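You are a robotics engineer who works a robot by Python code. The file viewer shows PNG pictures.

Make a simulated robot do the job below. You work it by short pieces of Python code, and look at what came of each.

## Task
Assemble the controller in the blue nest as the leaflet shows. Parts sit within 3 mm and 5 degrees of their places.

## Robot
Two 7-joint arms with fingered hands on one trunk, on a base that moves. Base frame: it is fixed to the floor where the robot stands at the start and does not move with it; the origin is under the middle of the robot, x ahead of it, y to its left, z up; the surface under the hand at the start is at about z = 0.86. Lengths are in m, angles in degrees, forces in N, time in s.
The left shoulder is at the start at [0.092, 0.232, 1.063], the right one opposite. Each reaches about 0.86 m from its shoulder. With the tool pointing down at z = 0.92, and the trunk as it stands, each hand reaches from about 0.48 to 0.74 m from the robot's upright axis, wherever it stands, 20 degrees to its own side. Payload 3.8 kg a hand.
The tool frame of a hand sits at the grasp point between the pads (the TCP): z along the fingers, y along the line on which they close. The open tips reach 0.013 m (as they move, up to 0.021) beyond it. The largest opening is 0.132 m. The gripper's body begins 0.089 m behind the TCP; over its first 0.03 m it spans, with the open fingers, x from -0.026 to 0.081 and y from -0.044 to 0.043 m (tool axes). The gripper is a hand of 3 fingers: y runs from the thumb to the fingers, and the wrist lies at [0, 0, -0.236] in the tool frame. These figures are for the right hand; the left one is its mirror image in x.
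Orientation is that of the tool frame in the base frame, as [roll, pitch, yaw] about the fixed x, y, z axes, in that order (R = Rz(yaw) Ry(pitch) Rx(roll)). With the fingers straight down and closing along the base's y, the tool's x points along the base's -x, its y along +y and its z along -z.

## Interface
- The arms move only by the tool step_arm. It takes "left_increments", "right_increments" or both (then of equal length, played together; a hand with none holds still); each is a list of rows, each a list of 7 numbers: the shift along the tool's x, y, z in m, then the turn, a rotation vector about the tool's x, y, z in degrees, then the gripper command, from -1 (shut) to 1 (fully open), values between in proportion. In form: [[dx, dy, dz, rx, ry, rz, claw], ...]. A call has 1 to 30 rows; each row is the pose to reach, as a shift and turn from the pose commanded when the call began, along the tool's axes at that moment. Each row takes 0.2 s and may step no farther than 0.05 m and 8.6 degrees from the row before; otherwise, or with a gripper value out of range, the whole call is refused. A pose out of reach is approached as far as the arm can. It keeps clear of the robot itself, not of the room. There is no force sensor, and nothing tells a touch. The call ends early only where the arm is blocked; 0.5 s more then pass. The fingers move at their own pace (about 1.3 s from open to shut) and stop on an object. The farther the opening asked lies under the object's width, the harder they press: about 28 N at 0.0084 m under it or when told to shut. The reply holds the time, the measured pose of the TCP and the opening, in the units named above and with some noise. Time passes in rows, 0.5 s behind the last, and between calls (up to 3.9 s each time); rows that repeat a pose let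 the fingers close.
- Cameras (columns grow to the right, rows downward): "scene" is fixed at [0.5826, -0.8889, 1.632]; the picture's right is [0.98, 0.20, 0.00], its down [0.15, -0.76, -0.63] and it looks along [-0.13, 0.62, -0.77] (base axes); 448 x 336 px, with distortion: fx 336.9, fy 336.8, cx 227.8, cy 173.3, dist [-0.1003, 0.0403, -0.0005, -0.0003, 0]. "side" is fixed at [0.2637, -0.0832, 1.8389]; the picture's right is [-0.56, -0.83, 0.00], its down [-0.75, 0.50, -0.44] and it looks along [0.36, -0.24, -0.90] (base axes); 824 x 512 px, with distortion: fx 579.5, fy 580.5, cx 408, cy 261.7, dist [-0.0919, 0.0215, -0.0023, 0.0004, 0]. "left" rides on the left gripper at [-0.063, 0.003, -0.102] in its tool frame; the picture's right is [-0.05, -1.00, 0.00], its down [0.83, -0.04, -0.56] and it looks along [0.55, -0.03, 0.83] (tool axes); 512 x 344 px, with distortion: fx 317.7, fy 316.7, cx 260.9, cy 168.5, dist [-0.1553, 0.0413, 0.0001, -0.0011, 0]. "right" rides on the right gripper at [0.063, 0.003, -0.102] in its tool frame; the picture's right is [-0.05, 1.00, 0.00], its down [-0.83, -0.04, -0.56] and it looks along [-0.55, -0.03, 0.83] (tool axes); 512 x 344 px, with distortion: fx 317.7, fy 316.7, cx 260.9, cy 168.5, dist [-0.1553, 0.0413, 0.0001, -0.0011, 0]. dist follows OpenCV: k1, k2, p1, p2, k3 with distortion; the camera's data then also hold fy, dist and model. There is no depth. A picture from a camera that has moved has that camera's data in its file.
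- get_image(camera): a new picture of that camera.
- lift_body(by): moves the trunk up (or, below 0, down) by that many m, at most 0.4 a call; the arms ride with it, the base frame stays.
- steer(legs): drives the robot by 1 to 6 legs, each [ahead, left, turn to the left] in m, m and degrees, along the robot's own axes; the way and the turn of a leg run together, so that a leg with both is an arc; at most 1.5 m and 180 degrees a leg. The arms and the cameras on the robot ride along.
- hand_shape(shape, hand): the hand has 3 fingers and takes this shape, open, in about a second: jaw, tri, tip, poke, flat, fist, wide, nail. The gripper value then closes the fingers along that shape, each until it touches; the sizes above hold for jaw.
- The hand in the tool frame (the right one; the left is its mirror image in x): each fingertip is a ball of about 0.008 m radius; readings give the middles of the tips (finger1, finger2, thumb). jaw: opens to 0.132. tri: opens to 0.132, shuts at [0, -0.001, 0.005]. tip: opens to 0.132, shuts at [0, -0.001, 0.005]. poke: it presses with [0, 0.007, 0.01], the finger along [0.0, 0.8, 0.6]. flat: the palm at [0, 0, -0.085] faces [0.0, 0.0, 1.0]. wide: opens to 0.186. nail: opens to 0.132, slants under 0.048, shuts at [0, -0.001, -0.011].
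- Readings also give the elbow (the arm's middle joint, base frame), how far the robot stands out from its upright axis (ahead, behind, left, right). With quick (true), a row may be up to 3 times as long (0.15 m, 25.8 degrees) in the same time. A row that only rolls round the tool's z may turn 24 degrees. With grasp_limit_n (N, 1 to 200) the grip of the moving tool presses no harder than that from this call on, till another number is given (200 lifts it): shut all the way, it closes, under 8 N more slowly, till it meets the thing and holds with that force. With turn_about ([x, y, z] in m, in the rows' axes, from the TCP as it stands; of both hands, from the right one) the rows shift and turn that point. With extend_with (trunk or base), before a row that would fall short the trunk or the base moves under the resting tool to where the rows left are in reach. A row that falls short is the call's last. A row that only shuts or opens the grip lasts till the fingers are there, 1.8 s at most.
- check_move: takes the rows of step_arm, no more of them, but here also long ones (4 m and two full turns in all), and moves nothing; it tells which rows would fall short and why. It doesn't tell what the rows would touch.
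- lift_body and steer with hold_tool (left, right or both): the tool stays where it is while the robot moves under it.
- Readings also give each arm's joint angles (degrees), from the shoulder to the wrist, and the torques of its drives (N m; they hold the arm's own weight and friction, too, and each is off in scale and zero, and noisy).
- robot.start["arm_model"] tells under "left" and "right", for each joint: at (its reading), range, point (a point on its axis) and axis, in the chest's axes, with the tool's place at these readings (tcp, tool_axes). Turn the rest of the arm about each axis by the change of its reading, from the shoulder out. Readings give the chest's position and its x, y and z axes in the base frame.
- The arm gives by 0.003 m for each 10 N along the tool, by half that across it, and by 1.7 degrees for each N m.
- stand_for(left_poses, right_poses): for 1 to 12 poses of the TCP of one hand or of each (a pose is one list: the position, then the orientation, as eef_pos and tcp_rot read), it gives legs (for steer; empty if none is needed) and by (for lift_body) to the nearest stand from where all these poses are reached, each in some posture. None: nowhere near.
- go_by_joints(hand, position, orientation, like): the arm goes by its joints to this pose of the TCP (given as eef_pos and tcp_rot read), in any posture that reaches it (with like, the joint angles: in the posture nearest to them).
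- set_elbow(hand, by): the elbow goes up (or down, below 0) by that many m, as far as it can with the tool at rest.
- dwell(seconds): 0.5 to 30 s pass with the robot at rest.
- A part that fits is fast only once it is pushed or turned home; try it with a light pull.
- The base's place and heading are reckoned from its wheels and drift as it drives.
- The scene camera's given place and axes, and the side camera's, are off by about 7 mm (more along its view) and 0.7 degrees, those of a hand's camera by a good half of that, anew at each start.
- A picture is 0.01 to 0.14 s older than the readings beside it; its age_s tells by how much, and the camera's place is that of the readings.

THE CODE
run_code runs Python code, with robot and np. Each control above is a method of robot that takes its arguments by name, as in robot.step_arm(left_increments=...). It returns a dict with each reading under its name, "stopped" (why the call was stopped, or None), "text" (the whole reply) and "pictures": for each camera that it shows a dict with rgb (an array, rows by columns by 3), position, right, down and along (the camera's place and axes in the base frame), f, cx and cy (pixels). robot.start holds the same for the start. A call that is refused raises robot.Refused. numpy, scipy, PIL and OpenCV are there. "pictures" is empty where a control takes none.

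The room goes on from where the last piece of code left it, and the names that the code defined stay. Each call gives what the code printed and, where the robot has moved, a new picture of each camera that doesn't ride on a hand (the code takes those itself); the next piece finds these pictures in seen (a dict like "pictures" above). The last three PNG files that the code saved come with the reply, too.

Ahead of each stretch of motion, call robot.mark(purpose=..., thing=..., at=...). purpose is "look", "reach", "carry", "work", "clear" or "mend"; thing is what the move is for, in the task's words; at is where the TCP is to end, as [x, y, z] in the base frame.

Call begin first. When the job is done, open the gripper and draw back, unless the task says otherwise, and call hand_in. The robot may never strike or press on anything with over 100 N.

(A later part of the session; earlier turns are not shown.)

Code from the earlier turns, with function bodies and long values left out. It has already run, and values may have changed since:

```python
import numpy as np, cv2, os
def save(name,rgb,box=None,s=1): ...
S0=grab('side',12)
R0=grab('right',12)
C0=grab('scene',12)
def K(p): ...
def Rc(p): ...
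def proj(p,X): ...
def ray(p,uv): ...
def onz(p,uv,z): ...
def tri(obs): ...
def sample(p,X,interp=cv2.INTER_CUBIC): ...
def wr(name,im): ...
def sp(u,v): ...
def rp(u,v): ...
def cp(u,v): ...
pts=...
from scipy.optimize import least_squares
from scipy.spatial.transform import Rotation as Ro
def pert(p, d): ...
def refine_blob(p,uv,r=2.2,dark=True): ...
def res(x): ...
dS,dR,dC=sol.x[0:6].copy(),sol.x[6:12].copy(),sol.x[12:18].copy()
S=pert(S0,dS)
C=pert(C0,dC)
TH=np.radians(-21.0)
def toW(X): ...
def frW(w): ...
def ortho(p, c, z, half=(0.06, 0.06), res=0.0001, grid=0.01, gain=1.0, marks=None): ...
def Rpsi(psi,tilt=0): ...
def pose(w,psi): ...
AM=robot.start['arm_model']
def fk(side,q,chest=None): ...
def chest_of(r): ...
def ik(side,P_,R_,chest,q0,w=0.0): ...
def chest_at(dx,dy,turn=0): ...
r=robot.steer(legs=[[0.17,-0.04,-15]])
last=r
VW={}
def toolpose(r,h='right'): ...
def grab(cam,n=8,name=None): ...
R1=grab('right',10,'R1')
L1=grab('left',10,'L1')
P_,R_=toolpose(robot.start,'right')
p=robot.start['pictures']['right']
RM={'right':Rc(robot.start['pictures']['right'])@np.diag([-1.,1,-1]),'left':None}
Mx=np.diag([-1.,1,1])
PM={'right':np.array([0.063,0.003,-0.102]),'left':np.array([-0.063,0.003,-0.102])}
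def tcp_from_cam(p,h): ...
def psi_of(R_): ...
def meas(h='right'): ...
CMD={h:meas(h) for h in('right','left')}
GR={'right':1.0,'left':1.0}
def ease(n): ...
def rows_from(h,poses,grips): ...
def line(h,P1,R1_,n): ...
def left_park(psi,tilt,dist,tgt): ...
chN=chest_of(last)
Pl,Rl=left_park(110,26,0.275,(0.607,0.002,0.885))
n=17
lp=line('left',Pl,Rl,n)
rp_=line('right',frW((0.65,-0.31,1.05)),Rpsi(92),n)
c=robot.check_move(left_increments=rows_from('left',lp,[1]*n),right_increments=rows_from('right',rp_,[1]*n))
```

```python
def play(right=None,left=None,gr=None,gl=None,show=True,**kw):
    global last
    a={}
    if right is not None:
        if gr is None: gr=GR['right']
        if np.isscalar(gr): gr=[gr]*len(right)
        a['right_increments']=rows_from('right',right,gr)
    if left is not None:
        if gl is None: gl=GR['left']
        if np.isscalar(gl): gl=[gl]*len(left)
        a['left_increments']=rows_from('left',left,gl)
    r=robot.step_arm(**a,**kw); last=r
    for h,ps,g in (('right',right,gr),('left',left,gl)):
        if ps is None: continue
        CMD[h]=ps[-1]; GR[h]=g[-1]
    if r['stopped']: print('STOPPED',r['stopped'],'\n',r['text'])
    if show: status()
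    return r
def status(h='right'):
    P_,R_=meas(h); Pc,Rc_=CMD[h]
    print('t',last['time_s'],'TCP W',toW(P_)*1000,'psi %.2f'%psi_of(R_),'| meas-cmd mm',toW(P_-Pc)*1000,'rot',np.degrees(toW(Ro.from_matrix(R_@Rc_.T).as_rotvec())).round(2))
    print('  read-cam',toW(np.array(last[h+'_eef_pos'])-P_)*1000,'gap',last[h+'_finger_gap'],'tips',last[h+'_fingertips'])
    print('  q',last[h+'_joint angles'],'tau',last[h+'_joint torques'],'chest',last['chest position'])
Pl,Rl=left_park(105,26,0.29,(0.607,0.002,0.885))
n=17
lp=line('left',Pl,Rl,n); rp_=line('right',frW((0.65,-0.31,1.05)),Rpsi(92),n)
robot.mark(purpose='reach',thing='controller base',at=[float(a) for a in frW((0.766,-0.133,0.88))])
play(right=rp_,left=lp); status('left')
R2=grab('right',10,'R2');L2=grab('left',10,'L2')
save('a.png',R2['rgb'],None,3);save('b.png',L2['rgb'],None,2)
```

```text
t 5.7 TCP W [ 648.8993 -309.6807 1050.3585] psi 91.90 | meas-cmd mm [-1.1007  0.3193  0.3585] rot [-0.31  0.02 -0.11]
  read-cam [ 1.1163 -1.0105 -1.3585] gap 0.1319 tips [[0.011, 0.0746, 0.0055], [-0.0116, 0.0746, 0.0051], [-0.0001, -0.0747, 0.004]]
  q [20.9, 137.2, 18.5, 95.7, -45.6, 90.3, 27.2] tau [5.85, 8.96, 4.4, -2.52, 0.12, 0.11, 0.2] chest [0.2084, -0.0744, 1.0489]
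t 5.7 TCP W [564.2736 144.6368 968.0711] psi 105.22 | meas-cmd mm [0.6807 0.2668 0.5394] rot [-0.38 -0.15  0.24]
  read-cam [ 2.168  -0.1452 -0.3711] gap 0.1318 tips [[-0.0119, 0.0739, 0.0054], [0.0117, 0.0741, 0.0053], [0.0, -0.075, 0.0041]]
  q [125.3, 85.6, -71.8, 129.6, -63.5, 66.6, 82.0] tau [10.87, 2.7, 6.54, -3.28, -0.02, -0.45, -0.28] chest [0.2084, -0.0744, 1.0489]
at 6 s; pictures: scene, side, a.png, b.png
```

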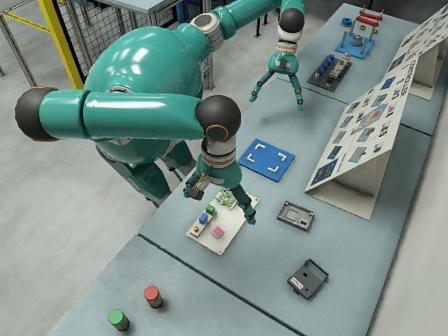

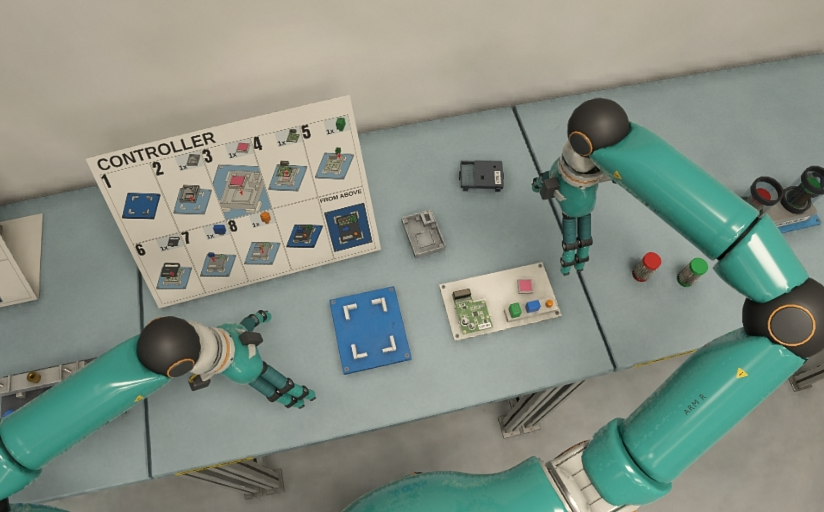

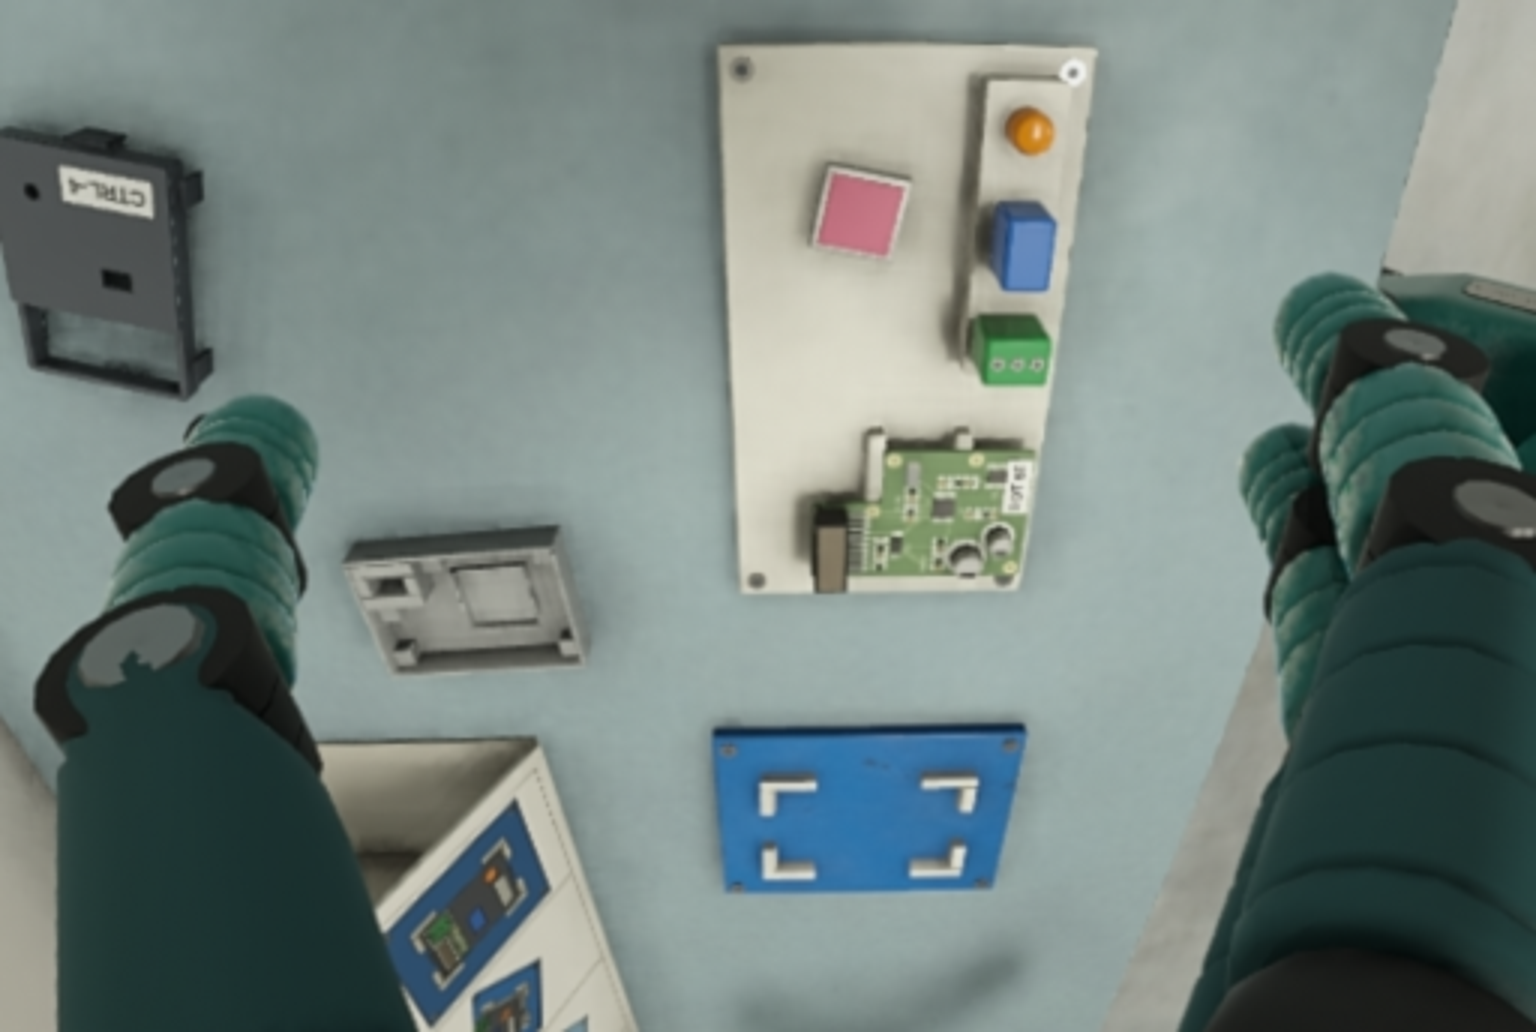

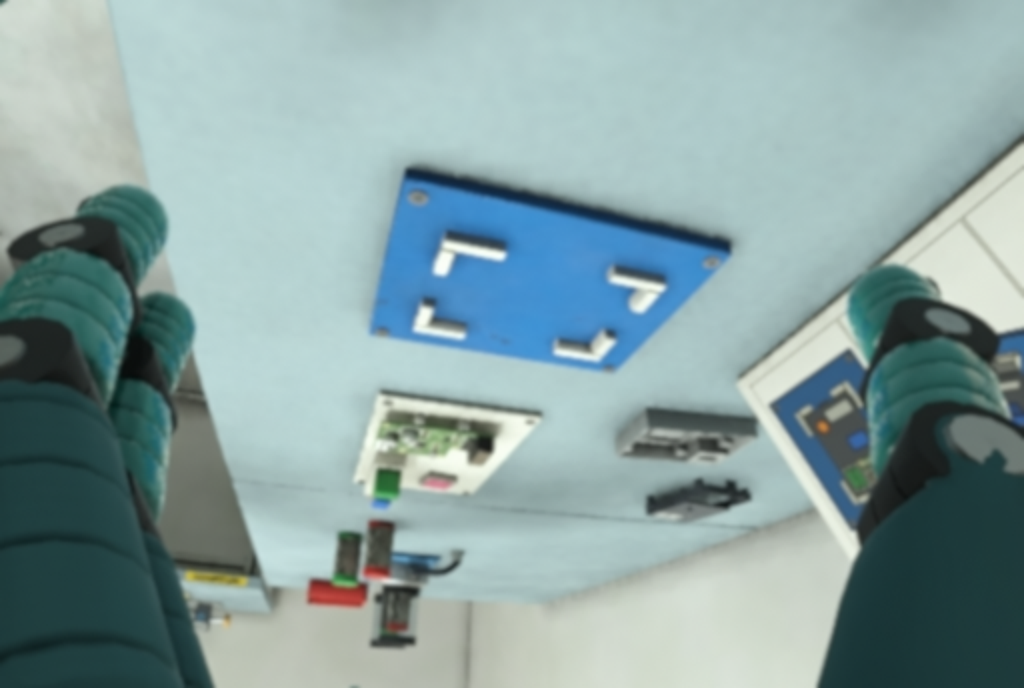

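```python
def g_of(gap): return gap/0.132*2-1
def ramp(g1,n,h='right',a=0,b=None):
    b=n if b is None else b
    return [GR[h]+(g1-GR[h])*float(np.clip((i+1-a)/(b-a),0,1)) for i in range(n)]
n=14
ps=line('right',frW((0.762,-0.136,0.955)),Rpsi(183.5),n)
print(robot.check_move(right_increments=rows_from('right',ps,ramp(g_of(0.082),n)))['text'])
play(right=ps,gr=ramp(g_of(0.082),n,b=9))
R3=grab('right',10,'R3')
save('a.png',R3['rgb'],None,3)
```

```text
right hand would fall short: row 11, 12, 13, 14 (row 11: joint 2 at its end (1 is at the shoulder); short by 0.017 m and 7.0 degrees; another posture of the arm reaches the last pose; with extend_with the robot looks for a place from which the rows are in reach)
right fingertips at the last pose, as now bent (base frame): [[0.652, -0.474, 0.95], [0.629, -0.467, 0.95], [0.685, -0.328, 0.95]]
t 8.4 TCP W [ 735.61   -178.538   977.5938] psi 161.75 | meas-cmd mm [-26.39   -42.538   22.5938] rot [  0.01  -0.1  -21.75]
  read-cam [ 0.3238 -0.1985 -1.1938] gap 0.0796 tips [[0.0124, 0.048, 0.0053], [-0.0118, 0.0477, 0.0054], [0.0, -0.0491, 0.0049]]
  q [-41.9, 146.7, 86.8, 80.7, -67.6, 94.4, -24.5] tau [12.29, -2.06, 5.13, -0.18, 0.09, 0.06, 0.09] chest [0.2078, -0.0736, 1.0494]
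at 8 s; pictures: scene, side, a.png
```

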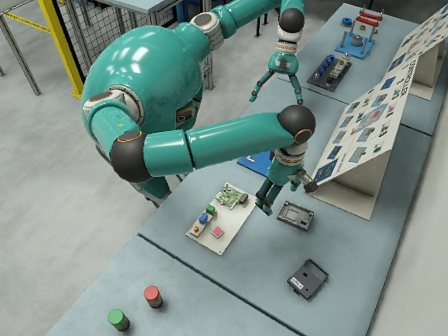

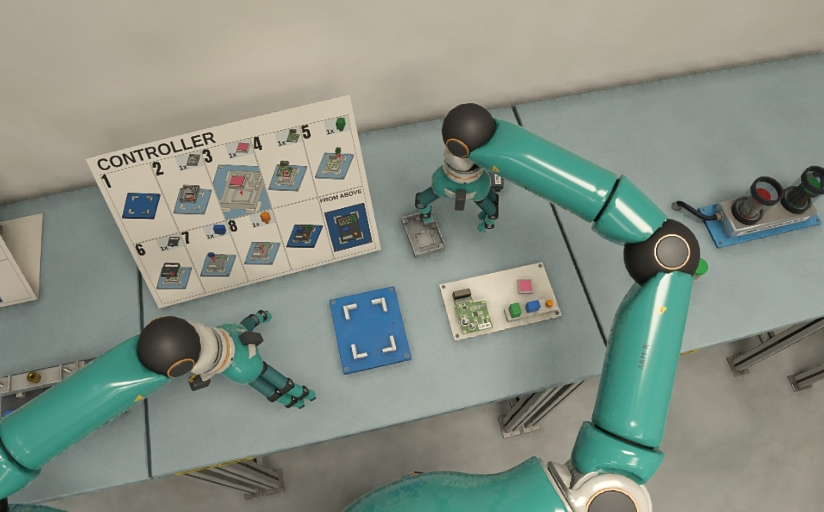

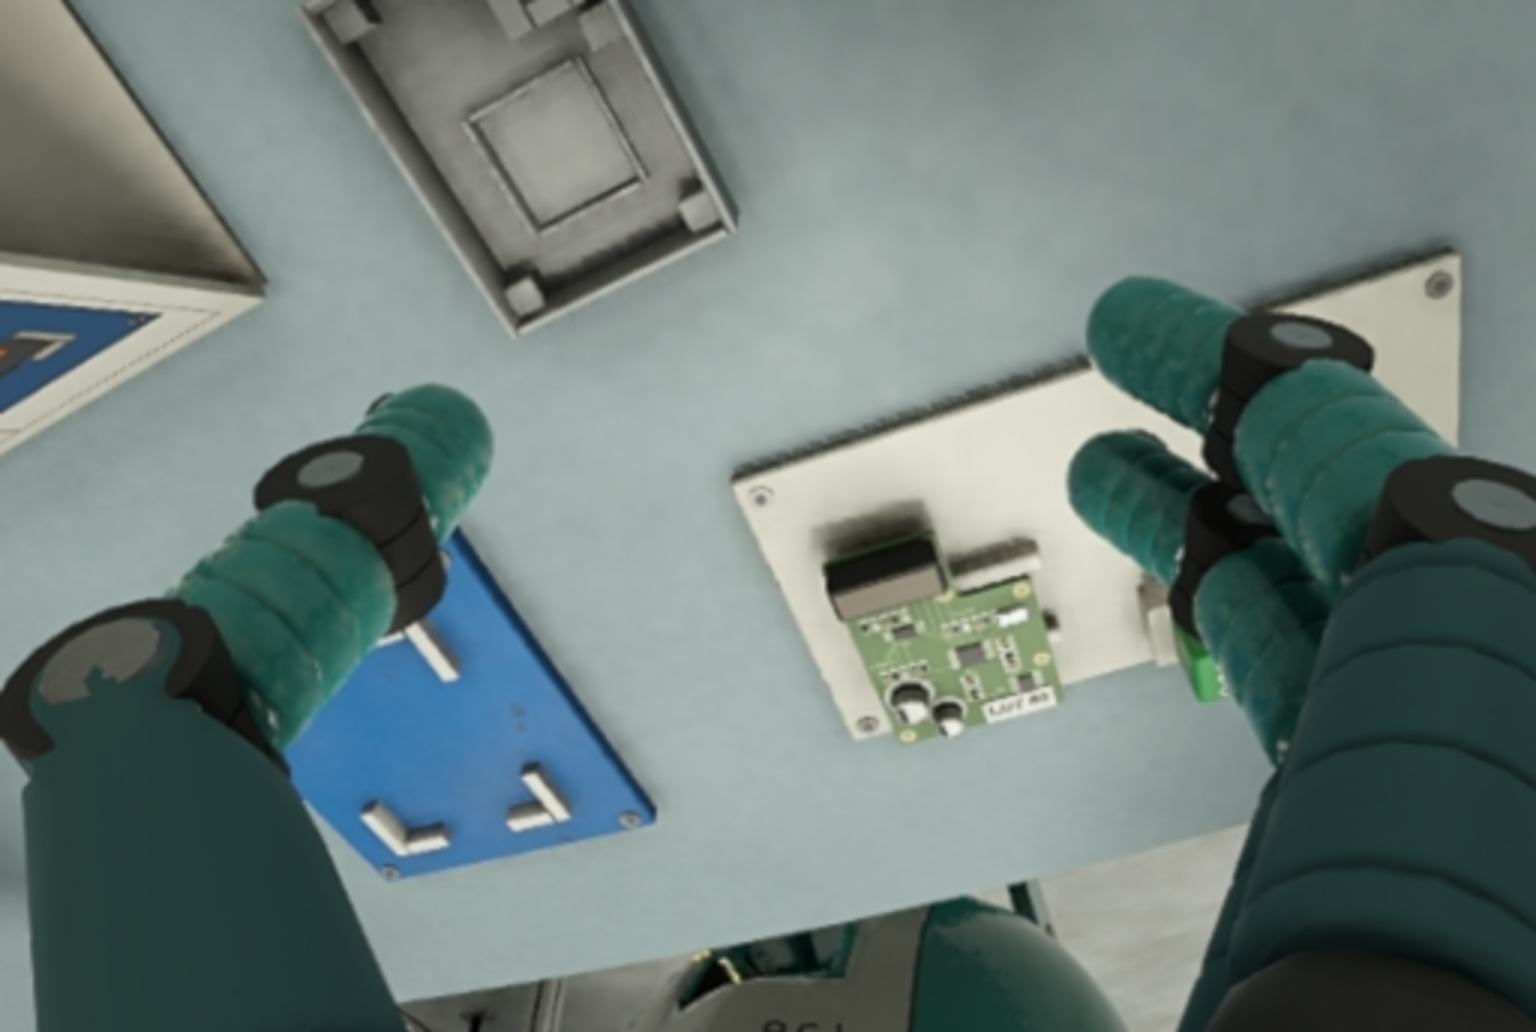

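```python
print(last['text'][:600])
CMD['right']=meas('right'); 
qc=np.array(last['right_joint angles']); chN=chest_of(last)
def jpath(q0,q1,n=21):
    return [fk('right',q0+(q1-q0)*s,chN) for s in np.linspace(0,1,n)]
def ikq(P_,R_,like,w=0.02):
    rg=np.array(AM['right']['range'])
    def f(q):
        p,R2,_,_=fk('right',q,chN)
        return np.r_[(p-P_)*1000,np.degrees(Ro.from_matrix(R2@R_.T).as_rotvec())*3,w*(q[0]-like[0])]
    s=least_squares(f,np.clip(like,rg[:,0]+.1,rg[:,1]-.1),bounds=(rg[:,0],rg[:,1]),max_nfev=80)
    return s.x,np.linalg.norm(s.fun[:6])
for w,psi in [((0.762,-0.136,1.0),183),((0.70,-0.25,1.0),165),((0.66,-0.30,1.0),160),((0.66,-0.34,1.0),150),((0.62,-0.30,1.0),160)]:
  for j1 in (90,115):
    q1,e=ikq(frW(w),Rpsi(psi),np.array([j1,90,-70,100,-70,90,-20.]))
    pa=jpath(qc,q1); X_=np.array([p[0] for p in pa]); a,b=X_[0],X_[-1]
    t=np.clip((X_-a)@(b-a)/((b-a)@(b-a)),0,1); dev=np.linalg.norm(X_-(a+t[:,None]*(b-a)),axis=1)
    print(w,q1.round(0),round(e,1),'dev %.3f'%dev.max(),'zmin %.3f'%X_[:,2].min(),'far',toW(X_[dev.argmax()]),'elbow',toW(pa[-1][2][3]))
for h,uv in (('red',[(653,260),(152,293)]),('green',[(699,267),(116,317)])):
    print(h,toW(tri([(S,uv[0]),(C,uv[1])])[0]))
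```

```text
time_s: 8.4
left_eef_pos: [0.5806, -0.0682, 0.9678]
left_tcp_rot: [-179.8, -26.3, -96.1]
left_finger_gap: 0.1318
left_shape: jaw
left_fingertips: [[-0.0119, 0.0739, 0.0054], [0.0117, 0.0741, 0.0053], [0.0, -0.075, 0.0041]]
left_joint angles: [124.9, 85.4, -72.0, 129.7, -63.8, 66.3, 81.9]
left_joint torques: [11.4, 3.62, 5.84, -3.14, -0.09, -0.54, -0.23]
left_elbow: [0.5543, 0.3335, 1.1553]
right_eef_pos: [0.623, -0.4306, 0.9764]
right_tcp_rot: [180.0, -0.2, -39.2]
right_finger_gap: 0.0796
right_shape: jaw
right_fingertips: [[0.0124, 0.048, 0.0053], [-0.0118, 0.0477, 0.0054], [0.0, -0.0491, 0.0
(0.762, -0.136, 1.0) [116.  59. -52.  81. -86. 115. -37.] 0.0 dev 0.316 zmin 0.940 far [ 0.6883 -0.4854  1.0326] elbow [ 0.5875 -0.3427  1.1088]
(0.762, -0.136, 1.0) [116.  59. -52.  81. -86. 115. -37.] 0.0 dev 0.316 zmin 0.940 far [ 0.6883 -0.4854  1.0326] elbow [ 0.5875 -0.3427  1.1088]
(0.7, -0.25, 1.0) [106.  80. -44.  99. -78. 115. -21.] 0.0 dev 0.201 zmin 0.975 far [ 0.6697 -0.441   1.0536] elbow [ 0.5184 -0.448   1.1049]
(0.7, -0.25, 1.0) [115.  84. -58.  99. -74. 109. -23.] 0.0 dev 0.197 zmin 0.975 far [ 0.6745 -0.4383  1.0525] elbow [ 0.5062 -0.4524  1.1319]
(0.66, -0.3, 1.0) [ 94.  91. -33. 106. -74. 115. -19.] 0.0 dev 0.133 zmin 0.975 far [ 0.6554 -0.4195  1.0586] elbow [ 0.4698 -0.4884  1.1031]
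(0.66, -0.3, 1.0) [115.  97. -60. 107. -70. 106. -22.] 0.0 dev 0.139 zmin 0.975 far [ 0.6649 -0.4207  1.0692] elbow [ 0.4497 -0.491   1.1428]
(0.66, -0.34, 1.0) [ 90.  96. -32. 103. -74. 113. -17.] 0.0 dev 0.107 zmin 0.975 far [ 0.6599 -0.4227  1.0681] elbow [ 0.442  -0.5032  1.1128]
(0.66, -0.34, 1.0) [115. 101. -63. 104. -70. 106. -20.] 0.0 dev 0.119 zmin 0.975 far [ 0.6657 -0.4292  1.0787] elbow [ 0.4261 -0.5027  1.1455]
(0.62, -0.3, 1.0) [ 90.  97. -29. 114. -68. 112. -16.] 0.0 dev 0.113 zmin 0.975 far [ 0.654  -0.3829  1.0688] elbow [ 0.4379 -0.5046  1.1162]
(0.62, -0.3, 1.0) [115. 102. -59. 115. -66. 105. -19.] 0.0 dev 0.127 zmin 0.975 far [ 0.6544 -0.3981  1.0731] elbow [ 0.4206 -0.5046  1.1477]
red [ 0.5985 -0.5098  0.9204]
green [ 0.5671 -0.5896  0.9167]
at 8 s; pictures: none, as the robot has not moved
```

```python
w=(0.67,-0.28,1.0);psi=160
q1,e=ikq(frW(w),Rpsi(psi),np.array([122,90,-70,100,-70,90,-20.])); print(q1,e)
pp=pose(w,psi)
robot.mark(purpose='mend',thing='controller base (arm posture to reach it)',at=pp[:3])
try:
    r=robot.go_by_joints(hand='right',position=pp[:3],orientation=pp[3:],like=[float(a) for a in q1]); last=r
    CMD['right']=(frW(w),Rpsi(psi)); print(r['stopped']); status()
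    R4=grab('right',10,'R4'); save('a.png',R4['rgb'],None,3)
except robot.Refused as ex: print('refused',ex)
```

```text
[122.      93.5002 -68.0092 105.5794 -69.4313 104.6592 -20.3799] 1.6813485544689397e-13
None
t 14.7 TCP W [ 669.105  -279.7089 1000.906 ] psi 159.93 | meas-cmd mm [-0.895   0.2911  0.906 ] rot [-0.08 -0.06 -0.07]
  read-cam [ 0.9905 -0.1376 -0.606 ] gap 0.0803 tips [[0.0121, 0.049, 0.0054], [-0.0128, 0.0488, 0.0051], [0.0001, -0.05, 0.0039]]
  q [124.2, 93.8, -70.7, 105.9, -69.2, 103.9, -20.5] tau [8.29, 1.46, 5.09, -0.48, 0.12, 0.1, 0.13] chest [0.2083, -0.0749, 1.05]
at 15 s; pictures: scene, side, a.png
```

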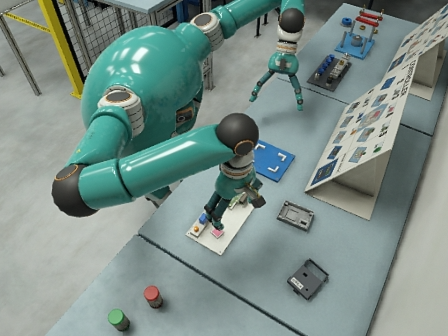

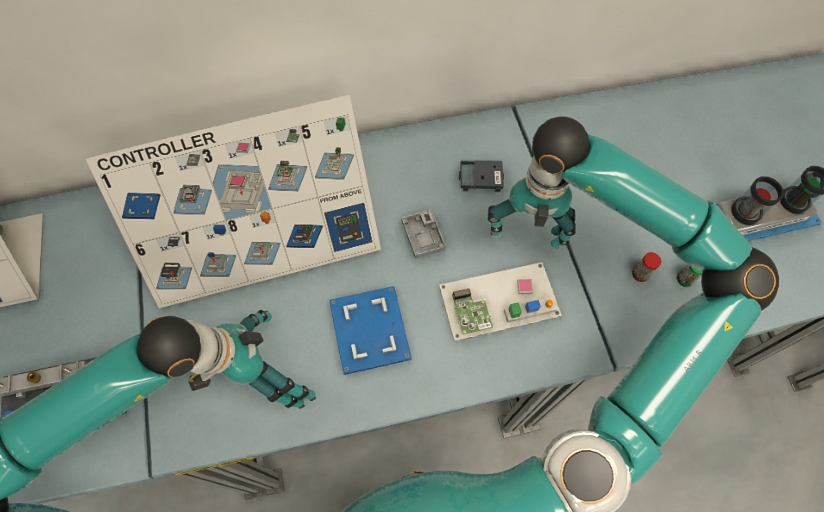

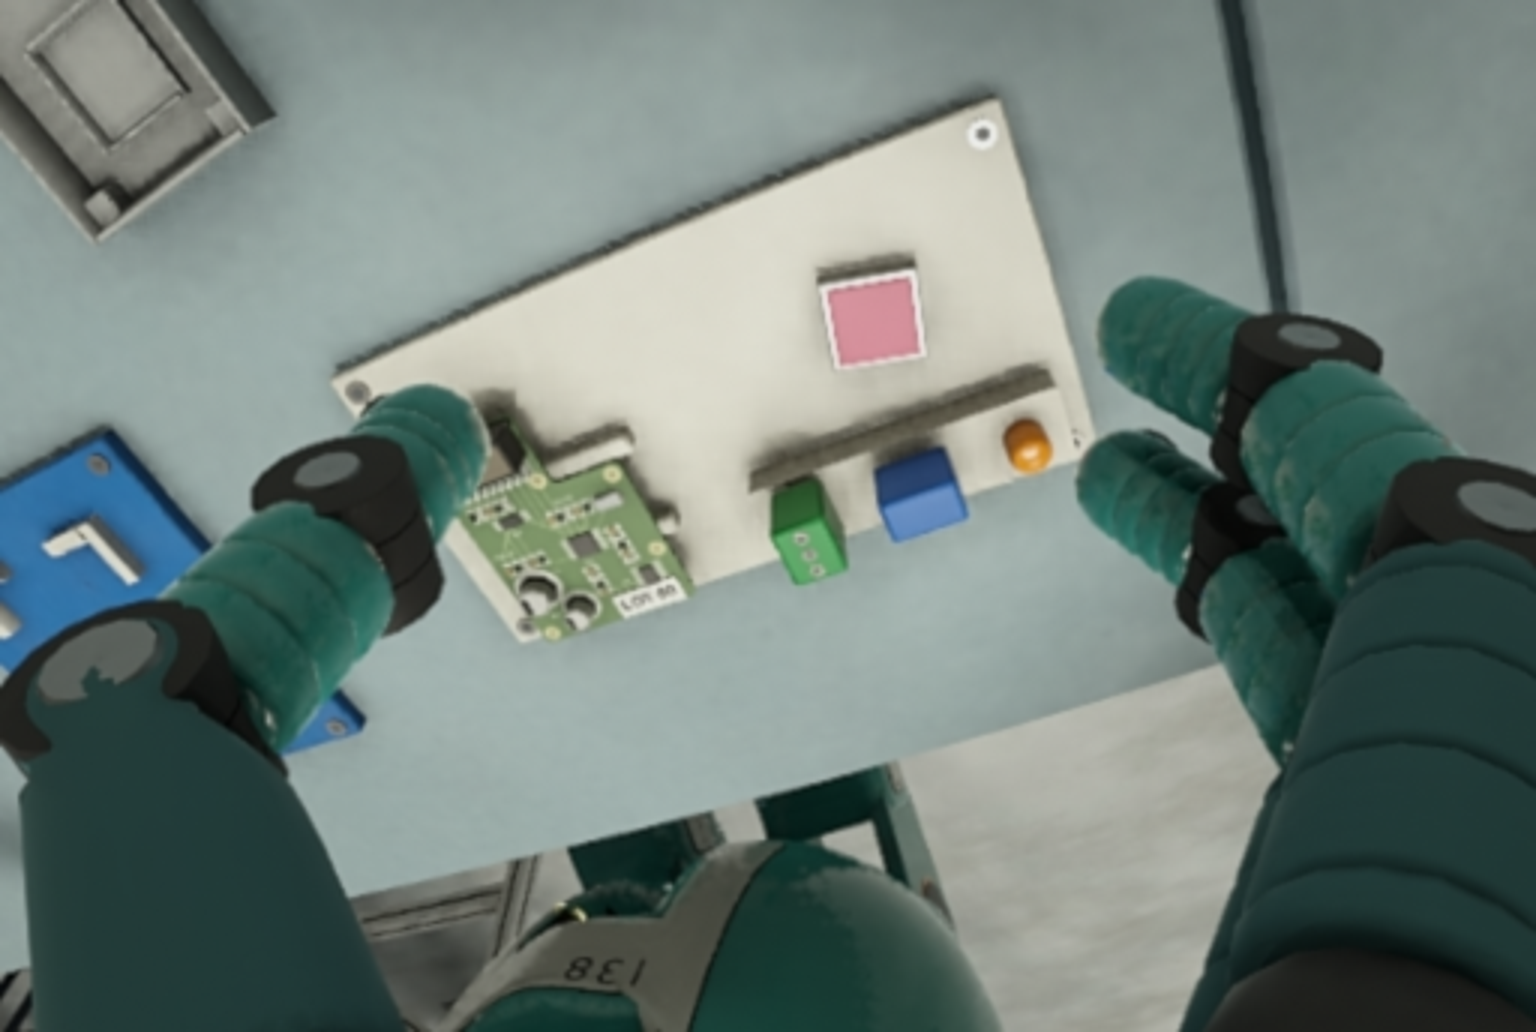

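```python
def go(ps,gr=None,show=True,**kw):
    g=GR['right'] if gr is None else gr
    if np.isscalar(g): g=[g]*len(ps)
    c=robot.check_move(right_increments=rows_from('right',ps,g))
    if not c['text'].startswith('every row is in reach'):
        print('NOT RUN:',c['text']); raise RuntimeError('check failed')
    return play(right=ps,gr=g,show=show,**kw)
robot.mark(purpose='reach',thing='controller base',at=[float(a) for a in frW((0.766,-0.133,0.88))])
go(line('right',frW((0.766,-0.134,0.922)),Rpsi(183.5),8))
R5=grab('right',10,'R5'); save('a.png',R5['rgb'],None,3)
```

```text
t 16.7 TCP W [ 764.5019 -132.9536  921.3371] psi 183.40 | meas-cmd mm [-1.4981  1.0464 -0.6629] rot [ 0.28  0.04 -0.1 ]
  read-cam [ 1.4793 -0.722   0.3629] gap 0.0803 tips [[0.0121, 0.049, 0.0054], [-0.0128, 0.0488, 0.0051], [0.0001, -0.05, 0.0039]]
  q [120.8, 64.4, -74.9, 86.5, -78.9, 95.7, -37.6] tau [14.15, 4.45, 5.93, 0.65, -0.05, 0.07, 0.09] chest [0.2095, -0.0746, 1.0478]
at 17 s; pictures: scene, side, a.png
```

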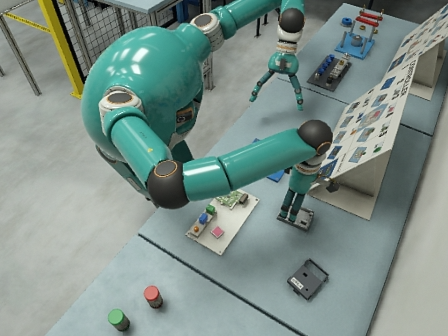

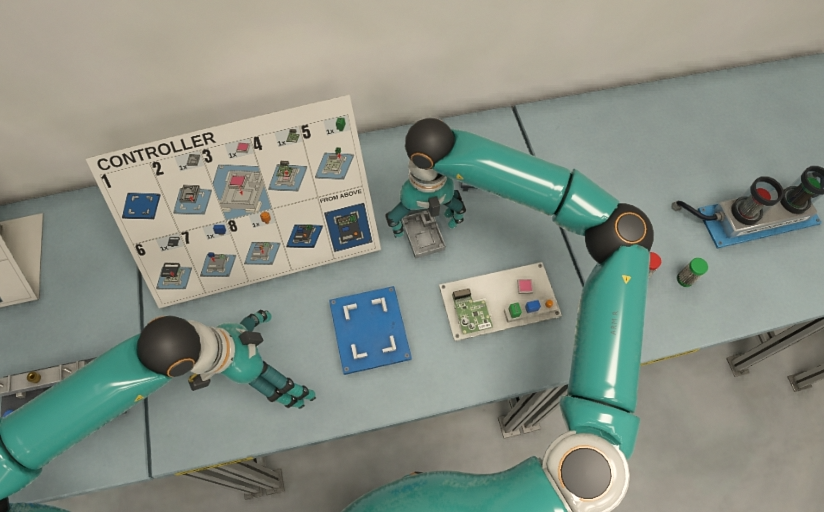

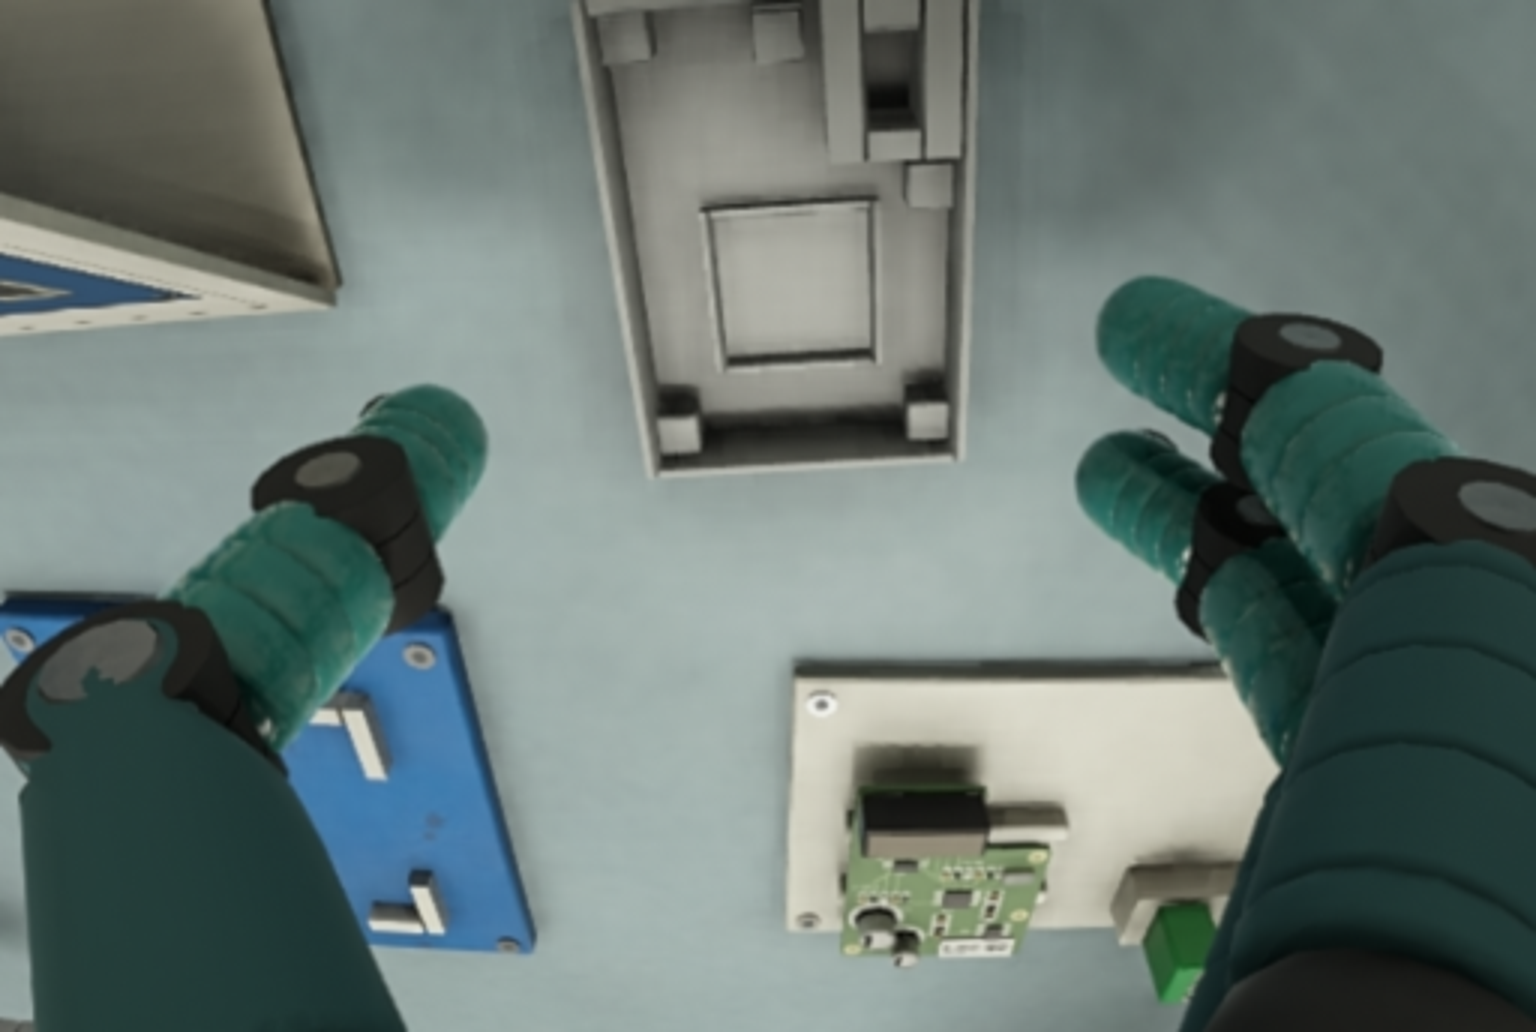

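```python
VW['S0']=dict(S0,cam='side');VW['C0']=dict(C0,cam='scene')
def px(x,y,s): return np.array([(x+.5)/s-.5,(y+.5)/s-.5])
OBS={}  # (view,name)->uv
def add(v,s,**k):
    for n_,xy in k.items(): OBS[(v,n_)]=px(*xy,s)
add('R2',3,tFR=(741,69),tNR=(1072,72),tFL=(756,580),nFR=(728,750),nNR=(1010,745),nFL=(737,886),nNL=(984,883),g1=(894,460),g2=(977,460),g3=(873,511),g4=(1011,568),s1=(997,365),s2=(1017,365),s3=(1037,365),chole1=(116,280),chole2=(31,190),pink=(861,212))
add('R3',3,tFL=(761,496),tFR=(1439,285),tNL=(867,724),nNR=(630,820),nNL=(391,873),g1=(1021,591),g2=(1041,659),g3=(941,598),g4=(907,736))
add('R4',3,tFL=(358,392),tFR=(982,134),tNR=(1077,440),tNL=(526,626),nFR=(98,464),nNR=(337,727),g1=(611,473),g2=(656,548),g3=(537,481),g4=(552,633),s1=(801,539),s2=(809,555),s3=(817,570),pink=(874,319))
add('R5',3,tFL=(821,704),tNL=(808,921),nFR=(419,656),nFL=(18,640),nNR=(509,945),g1=(1037,856),g2=(1019,915),g4=(852,948))
add('R1',2,tFR=(717,218),tNR=(749,78),tNL=(1004,112),chole1=(725,446),chole2=(686,461),pink=(789,178))
add('L1',2,nNL=(394,173),nNR=(590,200),tFL=(819,22),tNL=(761,202))
add('L2',2,nNL=(418,198),nFL=(711,262),nNR=(383,332),nFR=(608,368),tFL=(529,421),tNL=(387,402))
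for k in ['tFL','tFR','tNR','tNL','nFL','nFR','nNR','nNL','pink','chole1','chole2']:
    for c,v in (('S','S0'),('C','C0')):
        if c in pts[k]: OBS[(v,k)]=pts[k][c]
DC={'right':dR.copy(),'left':np.zeros(6),'side':dS.copy(),'scene':dC.copy()}
def cal(v):
    p=VW[v] if isinstance(v,str) else v
    return pert(p,DC[p['cam']])
RAD={'t':0.0045,'n':0.0045,'g':0.0025,'s':0.0025,'p':0.016,'c':0.006}
ZG={'t':0.8677,'n':0.8698,'g':0.878,'s':0.8996,'p':0.8745,'c':0.8773}
def symref(p,uv,z,rad):
    X0_=onz(p,uv,z)[0]; st=rad/12
    g=np.arange(-12,13)*st; gx,gy=np.meshgrid(g,g); m=np.hypot(gx,gy)<=rad
    off=np.stack([gx[m],gy[m],0*gx[m]],-1)
    from scipy.ndimage import map_coordinates
    im=np.asarray(p['rgb'],float)
    def smp(X):
        q=proj(p,X); return np.stack([map_coordinates(im[...,c],[q[:,1],q[:,0]],order=1,mode='nearest') for c in range(3)],-1)
    def f(d):
        c=X0_+[d[0]/1000,d[1]/1000,0]; return (smp(c+off)-smp(c-off)).ravel()
    s=least_squares(f,[0,0],diff_step=None,x_scale=1,loss='soft_l1',f_scale=10,max_nfev=30)
    return proj(p,X0_+[s.x[0]/1000,s.x[1]/1000,0])
RAW=dict(OBS)
for (v,k),uv in RAW.items():
    u2=symref(cal(v),uv,ZG[k[0]],RAD[k[0]])
    if np.linalg.norm(u2-uv)<0.8: OBS[(v,k)]=u2
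    else: print('kept',v,k,u2-uv)
EXTRA=[]
def BA(verbose=True,pose_sd=(0.00015,0.03),intr=False):
    global DC,PT,INTR
    nm=sorted({k for v,k in OBS}); vs=sorted({v for v,k in OBS}); hv=[v for v in vs if VW[v]['cam'] in('right','left')]
    cn=['right','left','side','scene']
    X0=np.array([tri([(cal(v),OBS[(v,k)]) for v in vs if (v,k) in OBS])[0] for k in nm])
    idx={v:[i for i,k in enumerate(nm) if (v,k) in OBS] for v in vs}
    uvs={v:np.array([OBS[(v,nm[i])] for i in idx[v]]) for v in vs}
    sg={'right':0.25,'left':0.4,'side':0.2,'scene':0.3}
    def f(x,rep=False):
        d={c:x[6*i:6*i+6] for i,c in enumerate(cn)}; e={v:x[24+6*i:30+6*i] for i,v in enumerate(hv)}
        X=x[24+6*len(hv):].reshape(-1,3); r=[]
        for v in vs:
            p=pert(VW[v],d[VW[v]['cam']]+e.get(v,0)); rr=proj(p,X[idx[v]])-uvs[v]
            if rep: print(v,'rms %.2f'%np.sqrt((rr**2).mean()),[(nm[i],a.round(1).tolist()) for i,a in zip(idx[v],rr) if np.abs(a).max()>0.5], (e[v][:3]*1000).round(2) if v in e else '',np.degrees(e[v][3:]).round(2) if v in e else '')
            r.append(rr.ravel()/sg[VW[v]['cam']])
        for c in cn:
            s=0.6 if c in('right','left') else 1
            r+=[d[c][:3]/(np.array([.004,.004,.008])*s),d[c][3:]/np.radians(0.5*s)]
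        for v in hv: r+=[e[v][:3]/pose_sd[0],e[v][3:]/np.radians(pose_sd[1])]
        for grp in (['tFL','tFR','tNR','tNL'],['nFL','nFR','nNR','nNL'],['g1','g2','g3','g4']):
            z=X[[nm.index(k) for k in grp],2]; r.append((z-z.mean())/0.0001)
        for ex in EXTRA: r.append(ex(d))
        return np.concatenate(r)
    s=least_squares(f,np.r_[np.concatenate([DC[c] for c in cn]),np.zeros(6*len(hv)),X0.ravel()],x_scale=0.001,loss='soft_l1',f_scale=1.5)
    DC={c:s.x[6*i:6*i+6] for i,c in enumerate(cn)}; PT=dict(zip(nm,s.x[24+6*len(hv):].reshape(-1,3)))
    cov=np.linalg.inv(s.jac.T@s.jac); sd=np.sqrt(np.diag(cov))
    if verbose:
        print('cost',s.cost); f(s.x,True)
        for i,c in enumerate(cn): print(c,DC[c][:3]*1000,np.degrees(DC[c][3:]),'sd',sd[6*i:6*i+3]*1000,np.degrees(sd[6*i+3:6*i+6]))
        for k in nm: print(k,toW(PT[k])*1000)
BA()
```

```text
kept R2 nNL [-0.8538 -0.3247]
kept R2 pink [-0.3091  1.0532]
kept R3 nNR [0.0837 0.8741]
kept R3 g3 [ 1.2086 -0.0724]
kept R4 tNR [-0.4824 -1.2284]
kept R4 tNL [ 0.9865 -0.8348]
kept R4 pink [-0.0134  1.1268]
kept R5 nNR [ 0.1351 -1.6662]
kept L1 tNL [-0.772  -0.8863]
kept L2 nNR [-0.2832 -1.3998]
kept L2 nFR [ 0.0494 -1.4295]
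kept C0 tNL [-0.1765  0.9704]
cost 83.00681785289791
C0 rms 0.19 [('pink', [-0.0, 0.6])]  
L1 rms 0.48 [('tNL', [-1.1, -0.6])] [-0.02  0.01  0.02] [-0.   -0.01 -0.  ]
L2 rms 0.36 [('nFR', [0.4, 0.8]), ('nNL', [-0.0, -0.6])] [ 0.02 -0.   -0.01] [0.   0.01 0.01]
R1 rms 0.16 [] [0.02 0.02 0.05] [-0.01  0.   -0.  ]
R2 rms 0.25 [('nNL', [-0.8, -0.2]), ('nNR', [0.2, 0.6])] [-0.02 -0.17 -0.04] [ 0.04 -0.   -0.01]
R3 rms 0.35 [('g3', [0.3, -0.9]), ('tFL', [0.1, 0.8])] [-0.07  0.16  0.15] [-0.01 -0.01  0.02]
R4 rms 0.28 [('tNR', [-1.1, 0.6])] [-0.01  0.05  0.06] [-0.    0.01 -0.01]
R5 rms 0.38 [('tFL', [0.1, -1.3])] [ 0.09 -0.06 -0.36] [-0.02  0.01  0.  ]
S0 rms 0.14 []  
right [-1.2267  2.5884 -3.9166] [-0.6757  0.3569 -0.0843] sd [0.4291 0.9933 1.4515] [0.0645 0.0698 0.0598]
left [0.3941 2.0757 2.9752] [-0.2128  0.1239  0.4763] sd [1.0453 1.5656 1.5377] [0.1614 0.1595 0.1275]
side [-0.5567  2.5635 -0.9829] [-0.2826  0.3691  0.37  ] sd [3.1432 2.8061 2.4985] [0.1488 0.1707 0.0883]
scene [ -1.6716   6.1461 -14.2018] [-0.6842  0.6463  0.1801] sd [3.4026 3.9612 2.7889] [0.2296 0.2011 0.1661]
chole1 [ 866.0151 -277.2613  878.9394]
chole2 [ 884.574  -308.1646  879.2017]
g1 [ 612.3824 -202.7184  877.8999]
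g2 [ 583.6847 -202.6287  877.9107]
g3 [ 618.6077 -181.2483  877.9096]
g4 [ 566.0284 -155.405   877.9414]
nFL [676.8628  56.8411 870.636 ]
nFR [676.5998 -49.1504 870.6797]
nNL [550.6933  57.5513 870.7415]
nNR [550.6538 -48.6871 870.6191]
pink [ 626.0514 -287.6968  873.633 ]
s1 [ 585.6104 -249.7187  900.4718]
s2 [ 579.7176 -249.8023  900.995 ]
s3 [ 573.6788 -249.7148  900.5042]
tFL [ 661.3741 -142.9325  867.8304]
tFR [ 660.5393 -329.3564  867.8065]
tNL [ 565.189  -142.7019  867.8226]
tNR [ 564.5067 -329.1478  867.8314]
at 17 s; pictures: none, as the robot has not moved
```

```python
def toolcam(h,d=None):
    p=dict(VW['R2' if h=='right' else 'L2']); p['position']=PM[h].copy(); p['right'],p['down'],p['along']=RM[h]
    return pert(p,DC[h] if d is None else d)
def ballring(tc,c,r=0.008):
    d=np.array(c)-tc['position']; L=np.linalg.norm(d); d/=L
    a=np.cross(d,[0,1,0]);a/=np.linalg.norm(a);b=np.cross(d,a); t=np.linspace(0,2*np.pi,60)
    return proj(tc,np.array(c)-d*r*r/L+r*np.sqrt(1-r*r/L/L)*(np.cos(t)[:,None]*a+np.sin(t)[:,None]*b))
def crop(p,c,hw,s,polys=(),dots=(),gain=1.0):
    x0,y0=int(c[0]-hw[0]),int(c[1]-hw[1]); M=np.array([[s,0,(0.5-x0)*s-.5],[0,s,(0.5-y0)*s-.5]],float)
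    im=cv2.warpAffine(np.asarray(p['rgb'],np.float32),M,(int(2*hw[0]*s),int(2*hw[1]*s)),flags=cv2.INTER_CUBIC)
    im=np.clip(im*gain,0,255).astype(np.uint8).copy()
    for q in polys:
        q=np.asarray(q)@M[:,:2].T+M[:,2]; cv2.polylines(im,[np.round(q*16).astype(np.int32)],False,(255,0,255),1,cv2.LINE_AA,4)
    for q in dots:
        q=np.asarray(q)@M[:,:2].T+M[:,2]; cv2.circle(im,tuple(np.round(q).astype(int).tolist()),2,(255,255,0),-1)
    return im
tc=toolcam('right'); rows=[]
for v in ('R2','R5'):
    tips=VW[v]['read']['right_fingertips']
    rows.append(np.hstack([crop(VW[v],proj(tc,t),(35,35),7,[ballring(tc,t)],[proj(tc,t)],1.5) for t in tips]))
wr('a.png',np.vstack(rows))
```

```text
at 17 s; pictures: a.png
```

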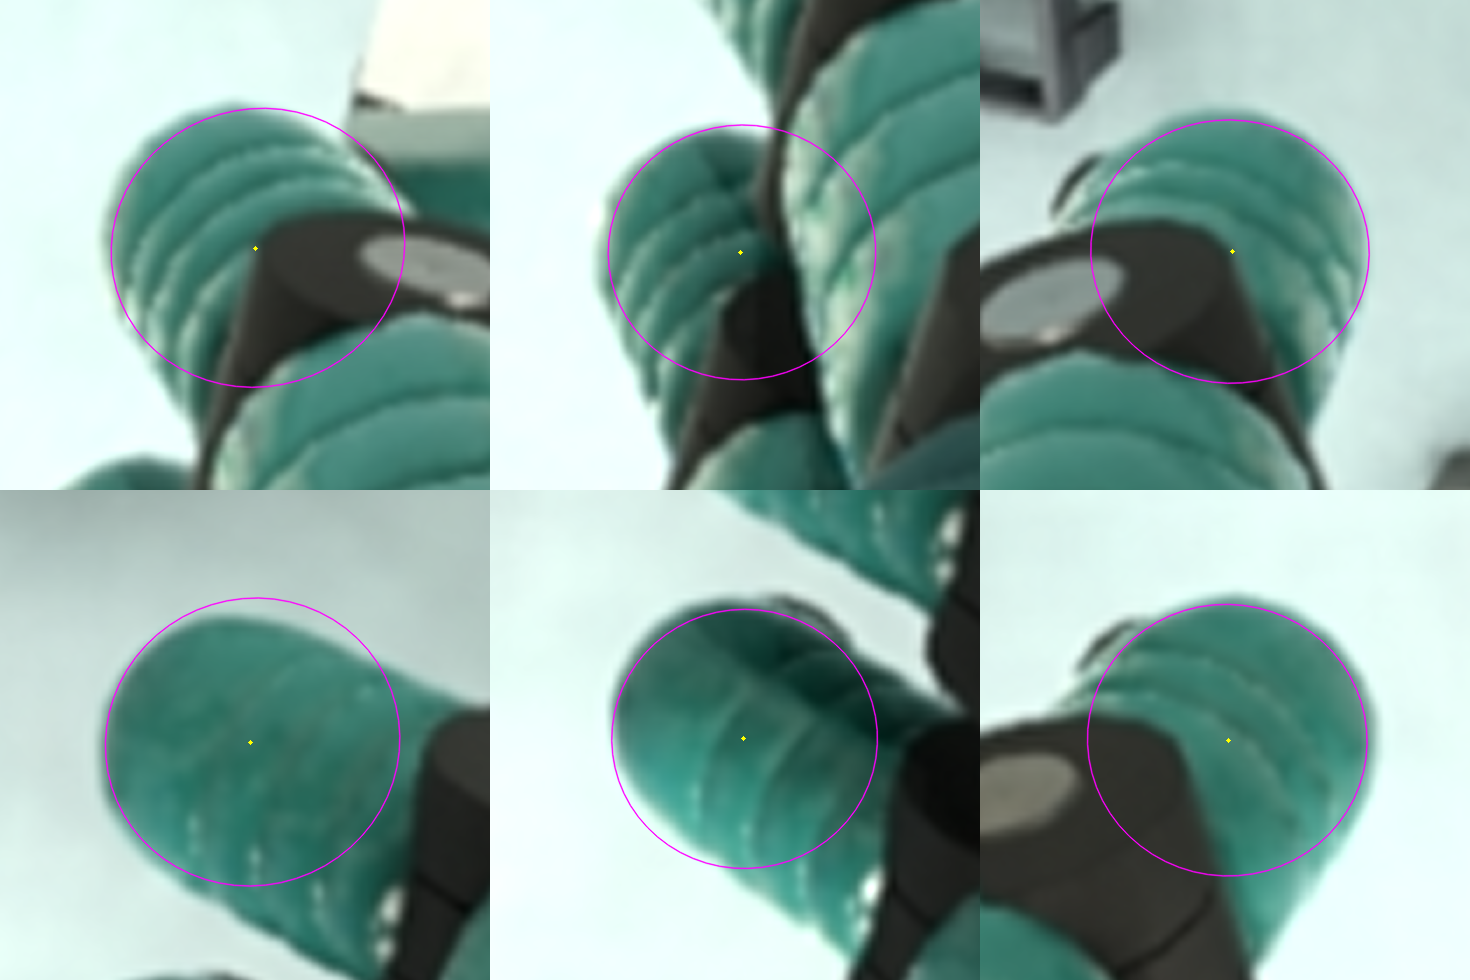

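```python
def T3(**k):
    X_,e=tri([(cal(v),px(*xy,3 if v[0]=='R' else 2)) for v,xy in k.items()]); return (toW(X_)*1000).round(1),e
print('NL',T3(R2=(588,666),R3=(516,337),R4=(97,245),R5=(650,477)))
print('NR',T3(R2=(556,545),R3=(738,229),R4=(250,132),R5=(966,460)))
print('FL',T3(R2=(393,674),R3=(301,9)))
print('standoff NL',T3(R3=(524,295),R4=(101,209),R5=(680,433)))
print('standoff NR',T3(R3=(698,210),R5=(928,421)))
print('frame NL',T3(R3=(539,232),R4=(108,151),R5=(723,370)))
print('frame NR',T3(R3=(648,178),R4=(190,93),R5=(880,362)))
print('frame FL',T3(R3=(464,123),R4=(25,49),R5=(701,209)))
print('sock NL',T3(R3=(510,39),R5=(829,162)))
print('table',T3(R4=(276,116),R2=(559,526)))
wr('a.png',np.hstack([ortho(cal(v),(0.773,-0.133),0.878,(0.05,0.04),0.0001,0.01,1.2) for v in ('R5','R3')]))
wr('b.png',np.hstack([ortho(cal(v),(0.613,0.004),0.877,(0.055,0.04),0.00015,0.01,1.0) for v in ('L2','R2','S0')]))
```

```text
NL (array([ 730.7, -107.6,  877. ]), [1.24, 0.83, 0.46, 0.12])
NR (array([ 735.1, -166.8,  876.4]), [0.7, 1.05, 0.66, 0.1])
FL (array([ 814. , -101.8,  877.2]), [0.49, 0.49])
standoff NL (array([ 738.2, -113.3,  872.7]), [0.62, 0.42, 0.21])
standoff NR (array([ 741.8, -159.9,  872.8]), [0.57, 0.57])
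frame NL (array([ 749.3, -121.7,  867.4]), [0.92, 0.1, 0.82])
frame NR (array([ 750.7, -150.9,  865.5]), [0.9, 0.19, 0.91])
frame FL (array([ 779.1, -118.1,  866.2]), [0.11, 0.36, 0.3])
sock NL (array([ 790.6, -139.4,  877.5]), [0.62, 0.62])
table (array([ 735.4, -167.9,  865.3]), [0.43, 0.43])
at 17 s; pictures: a.png, b.png
```

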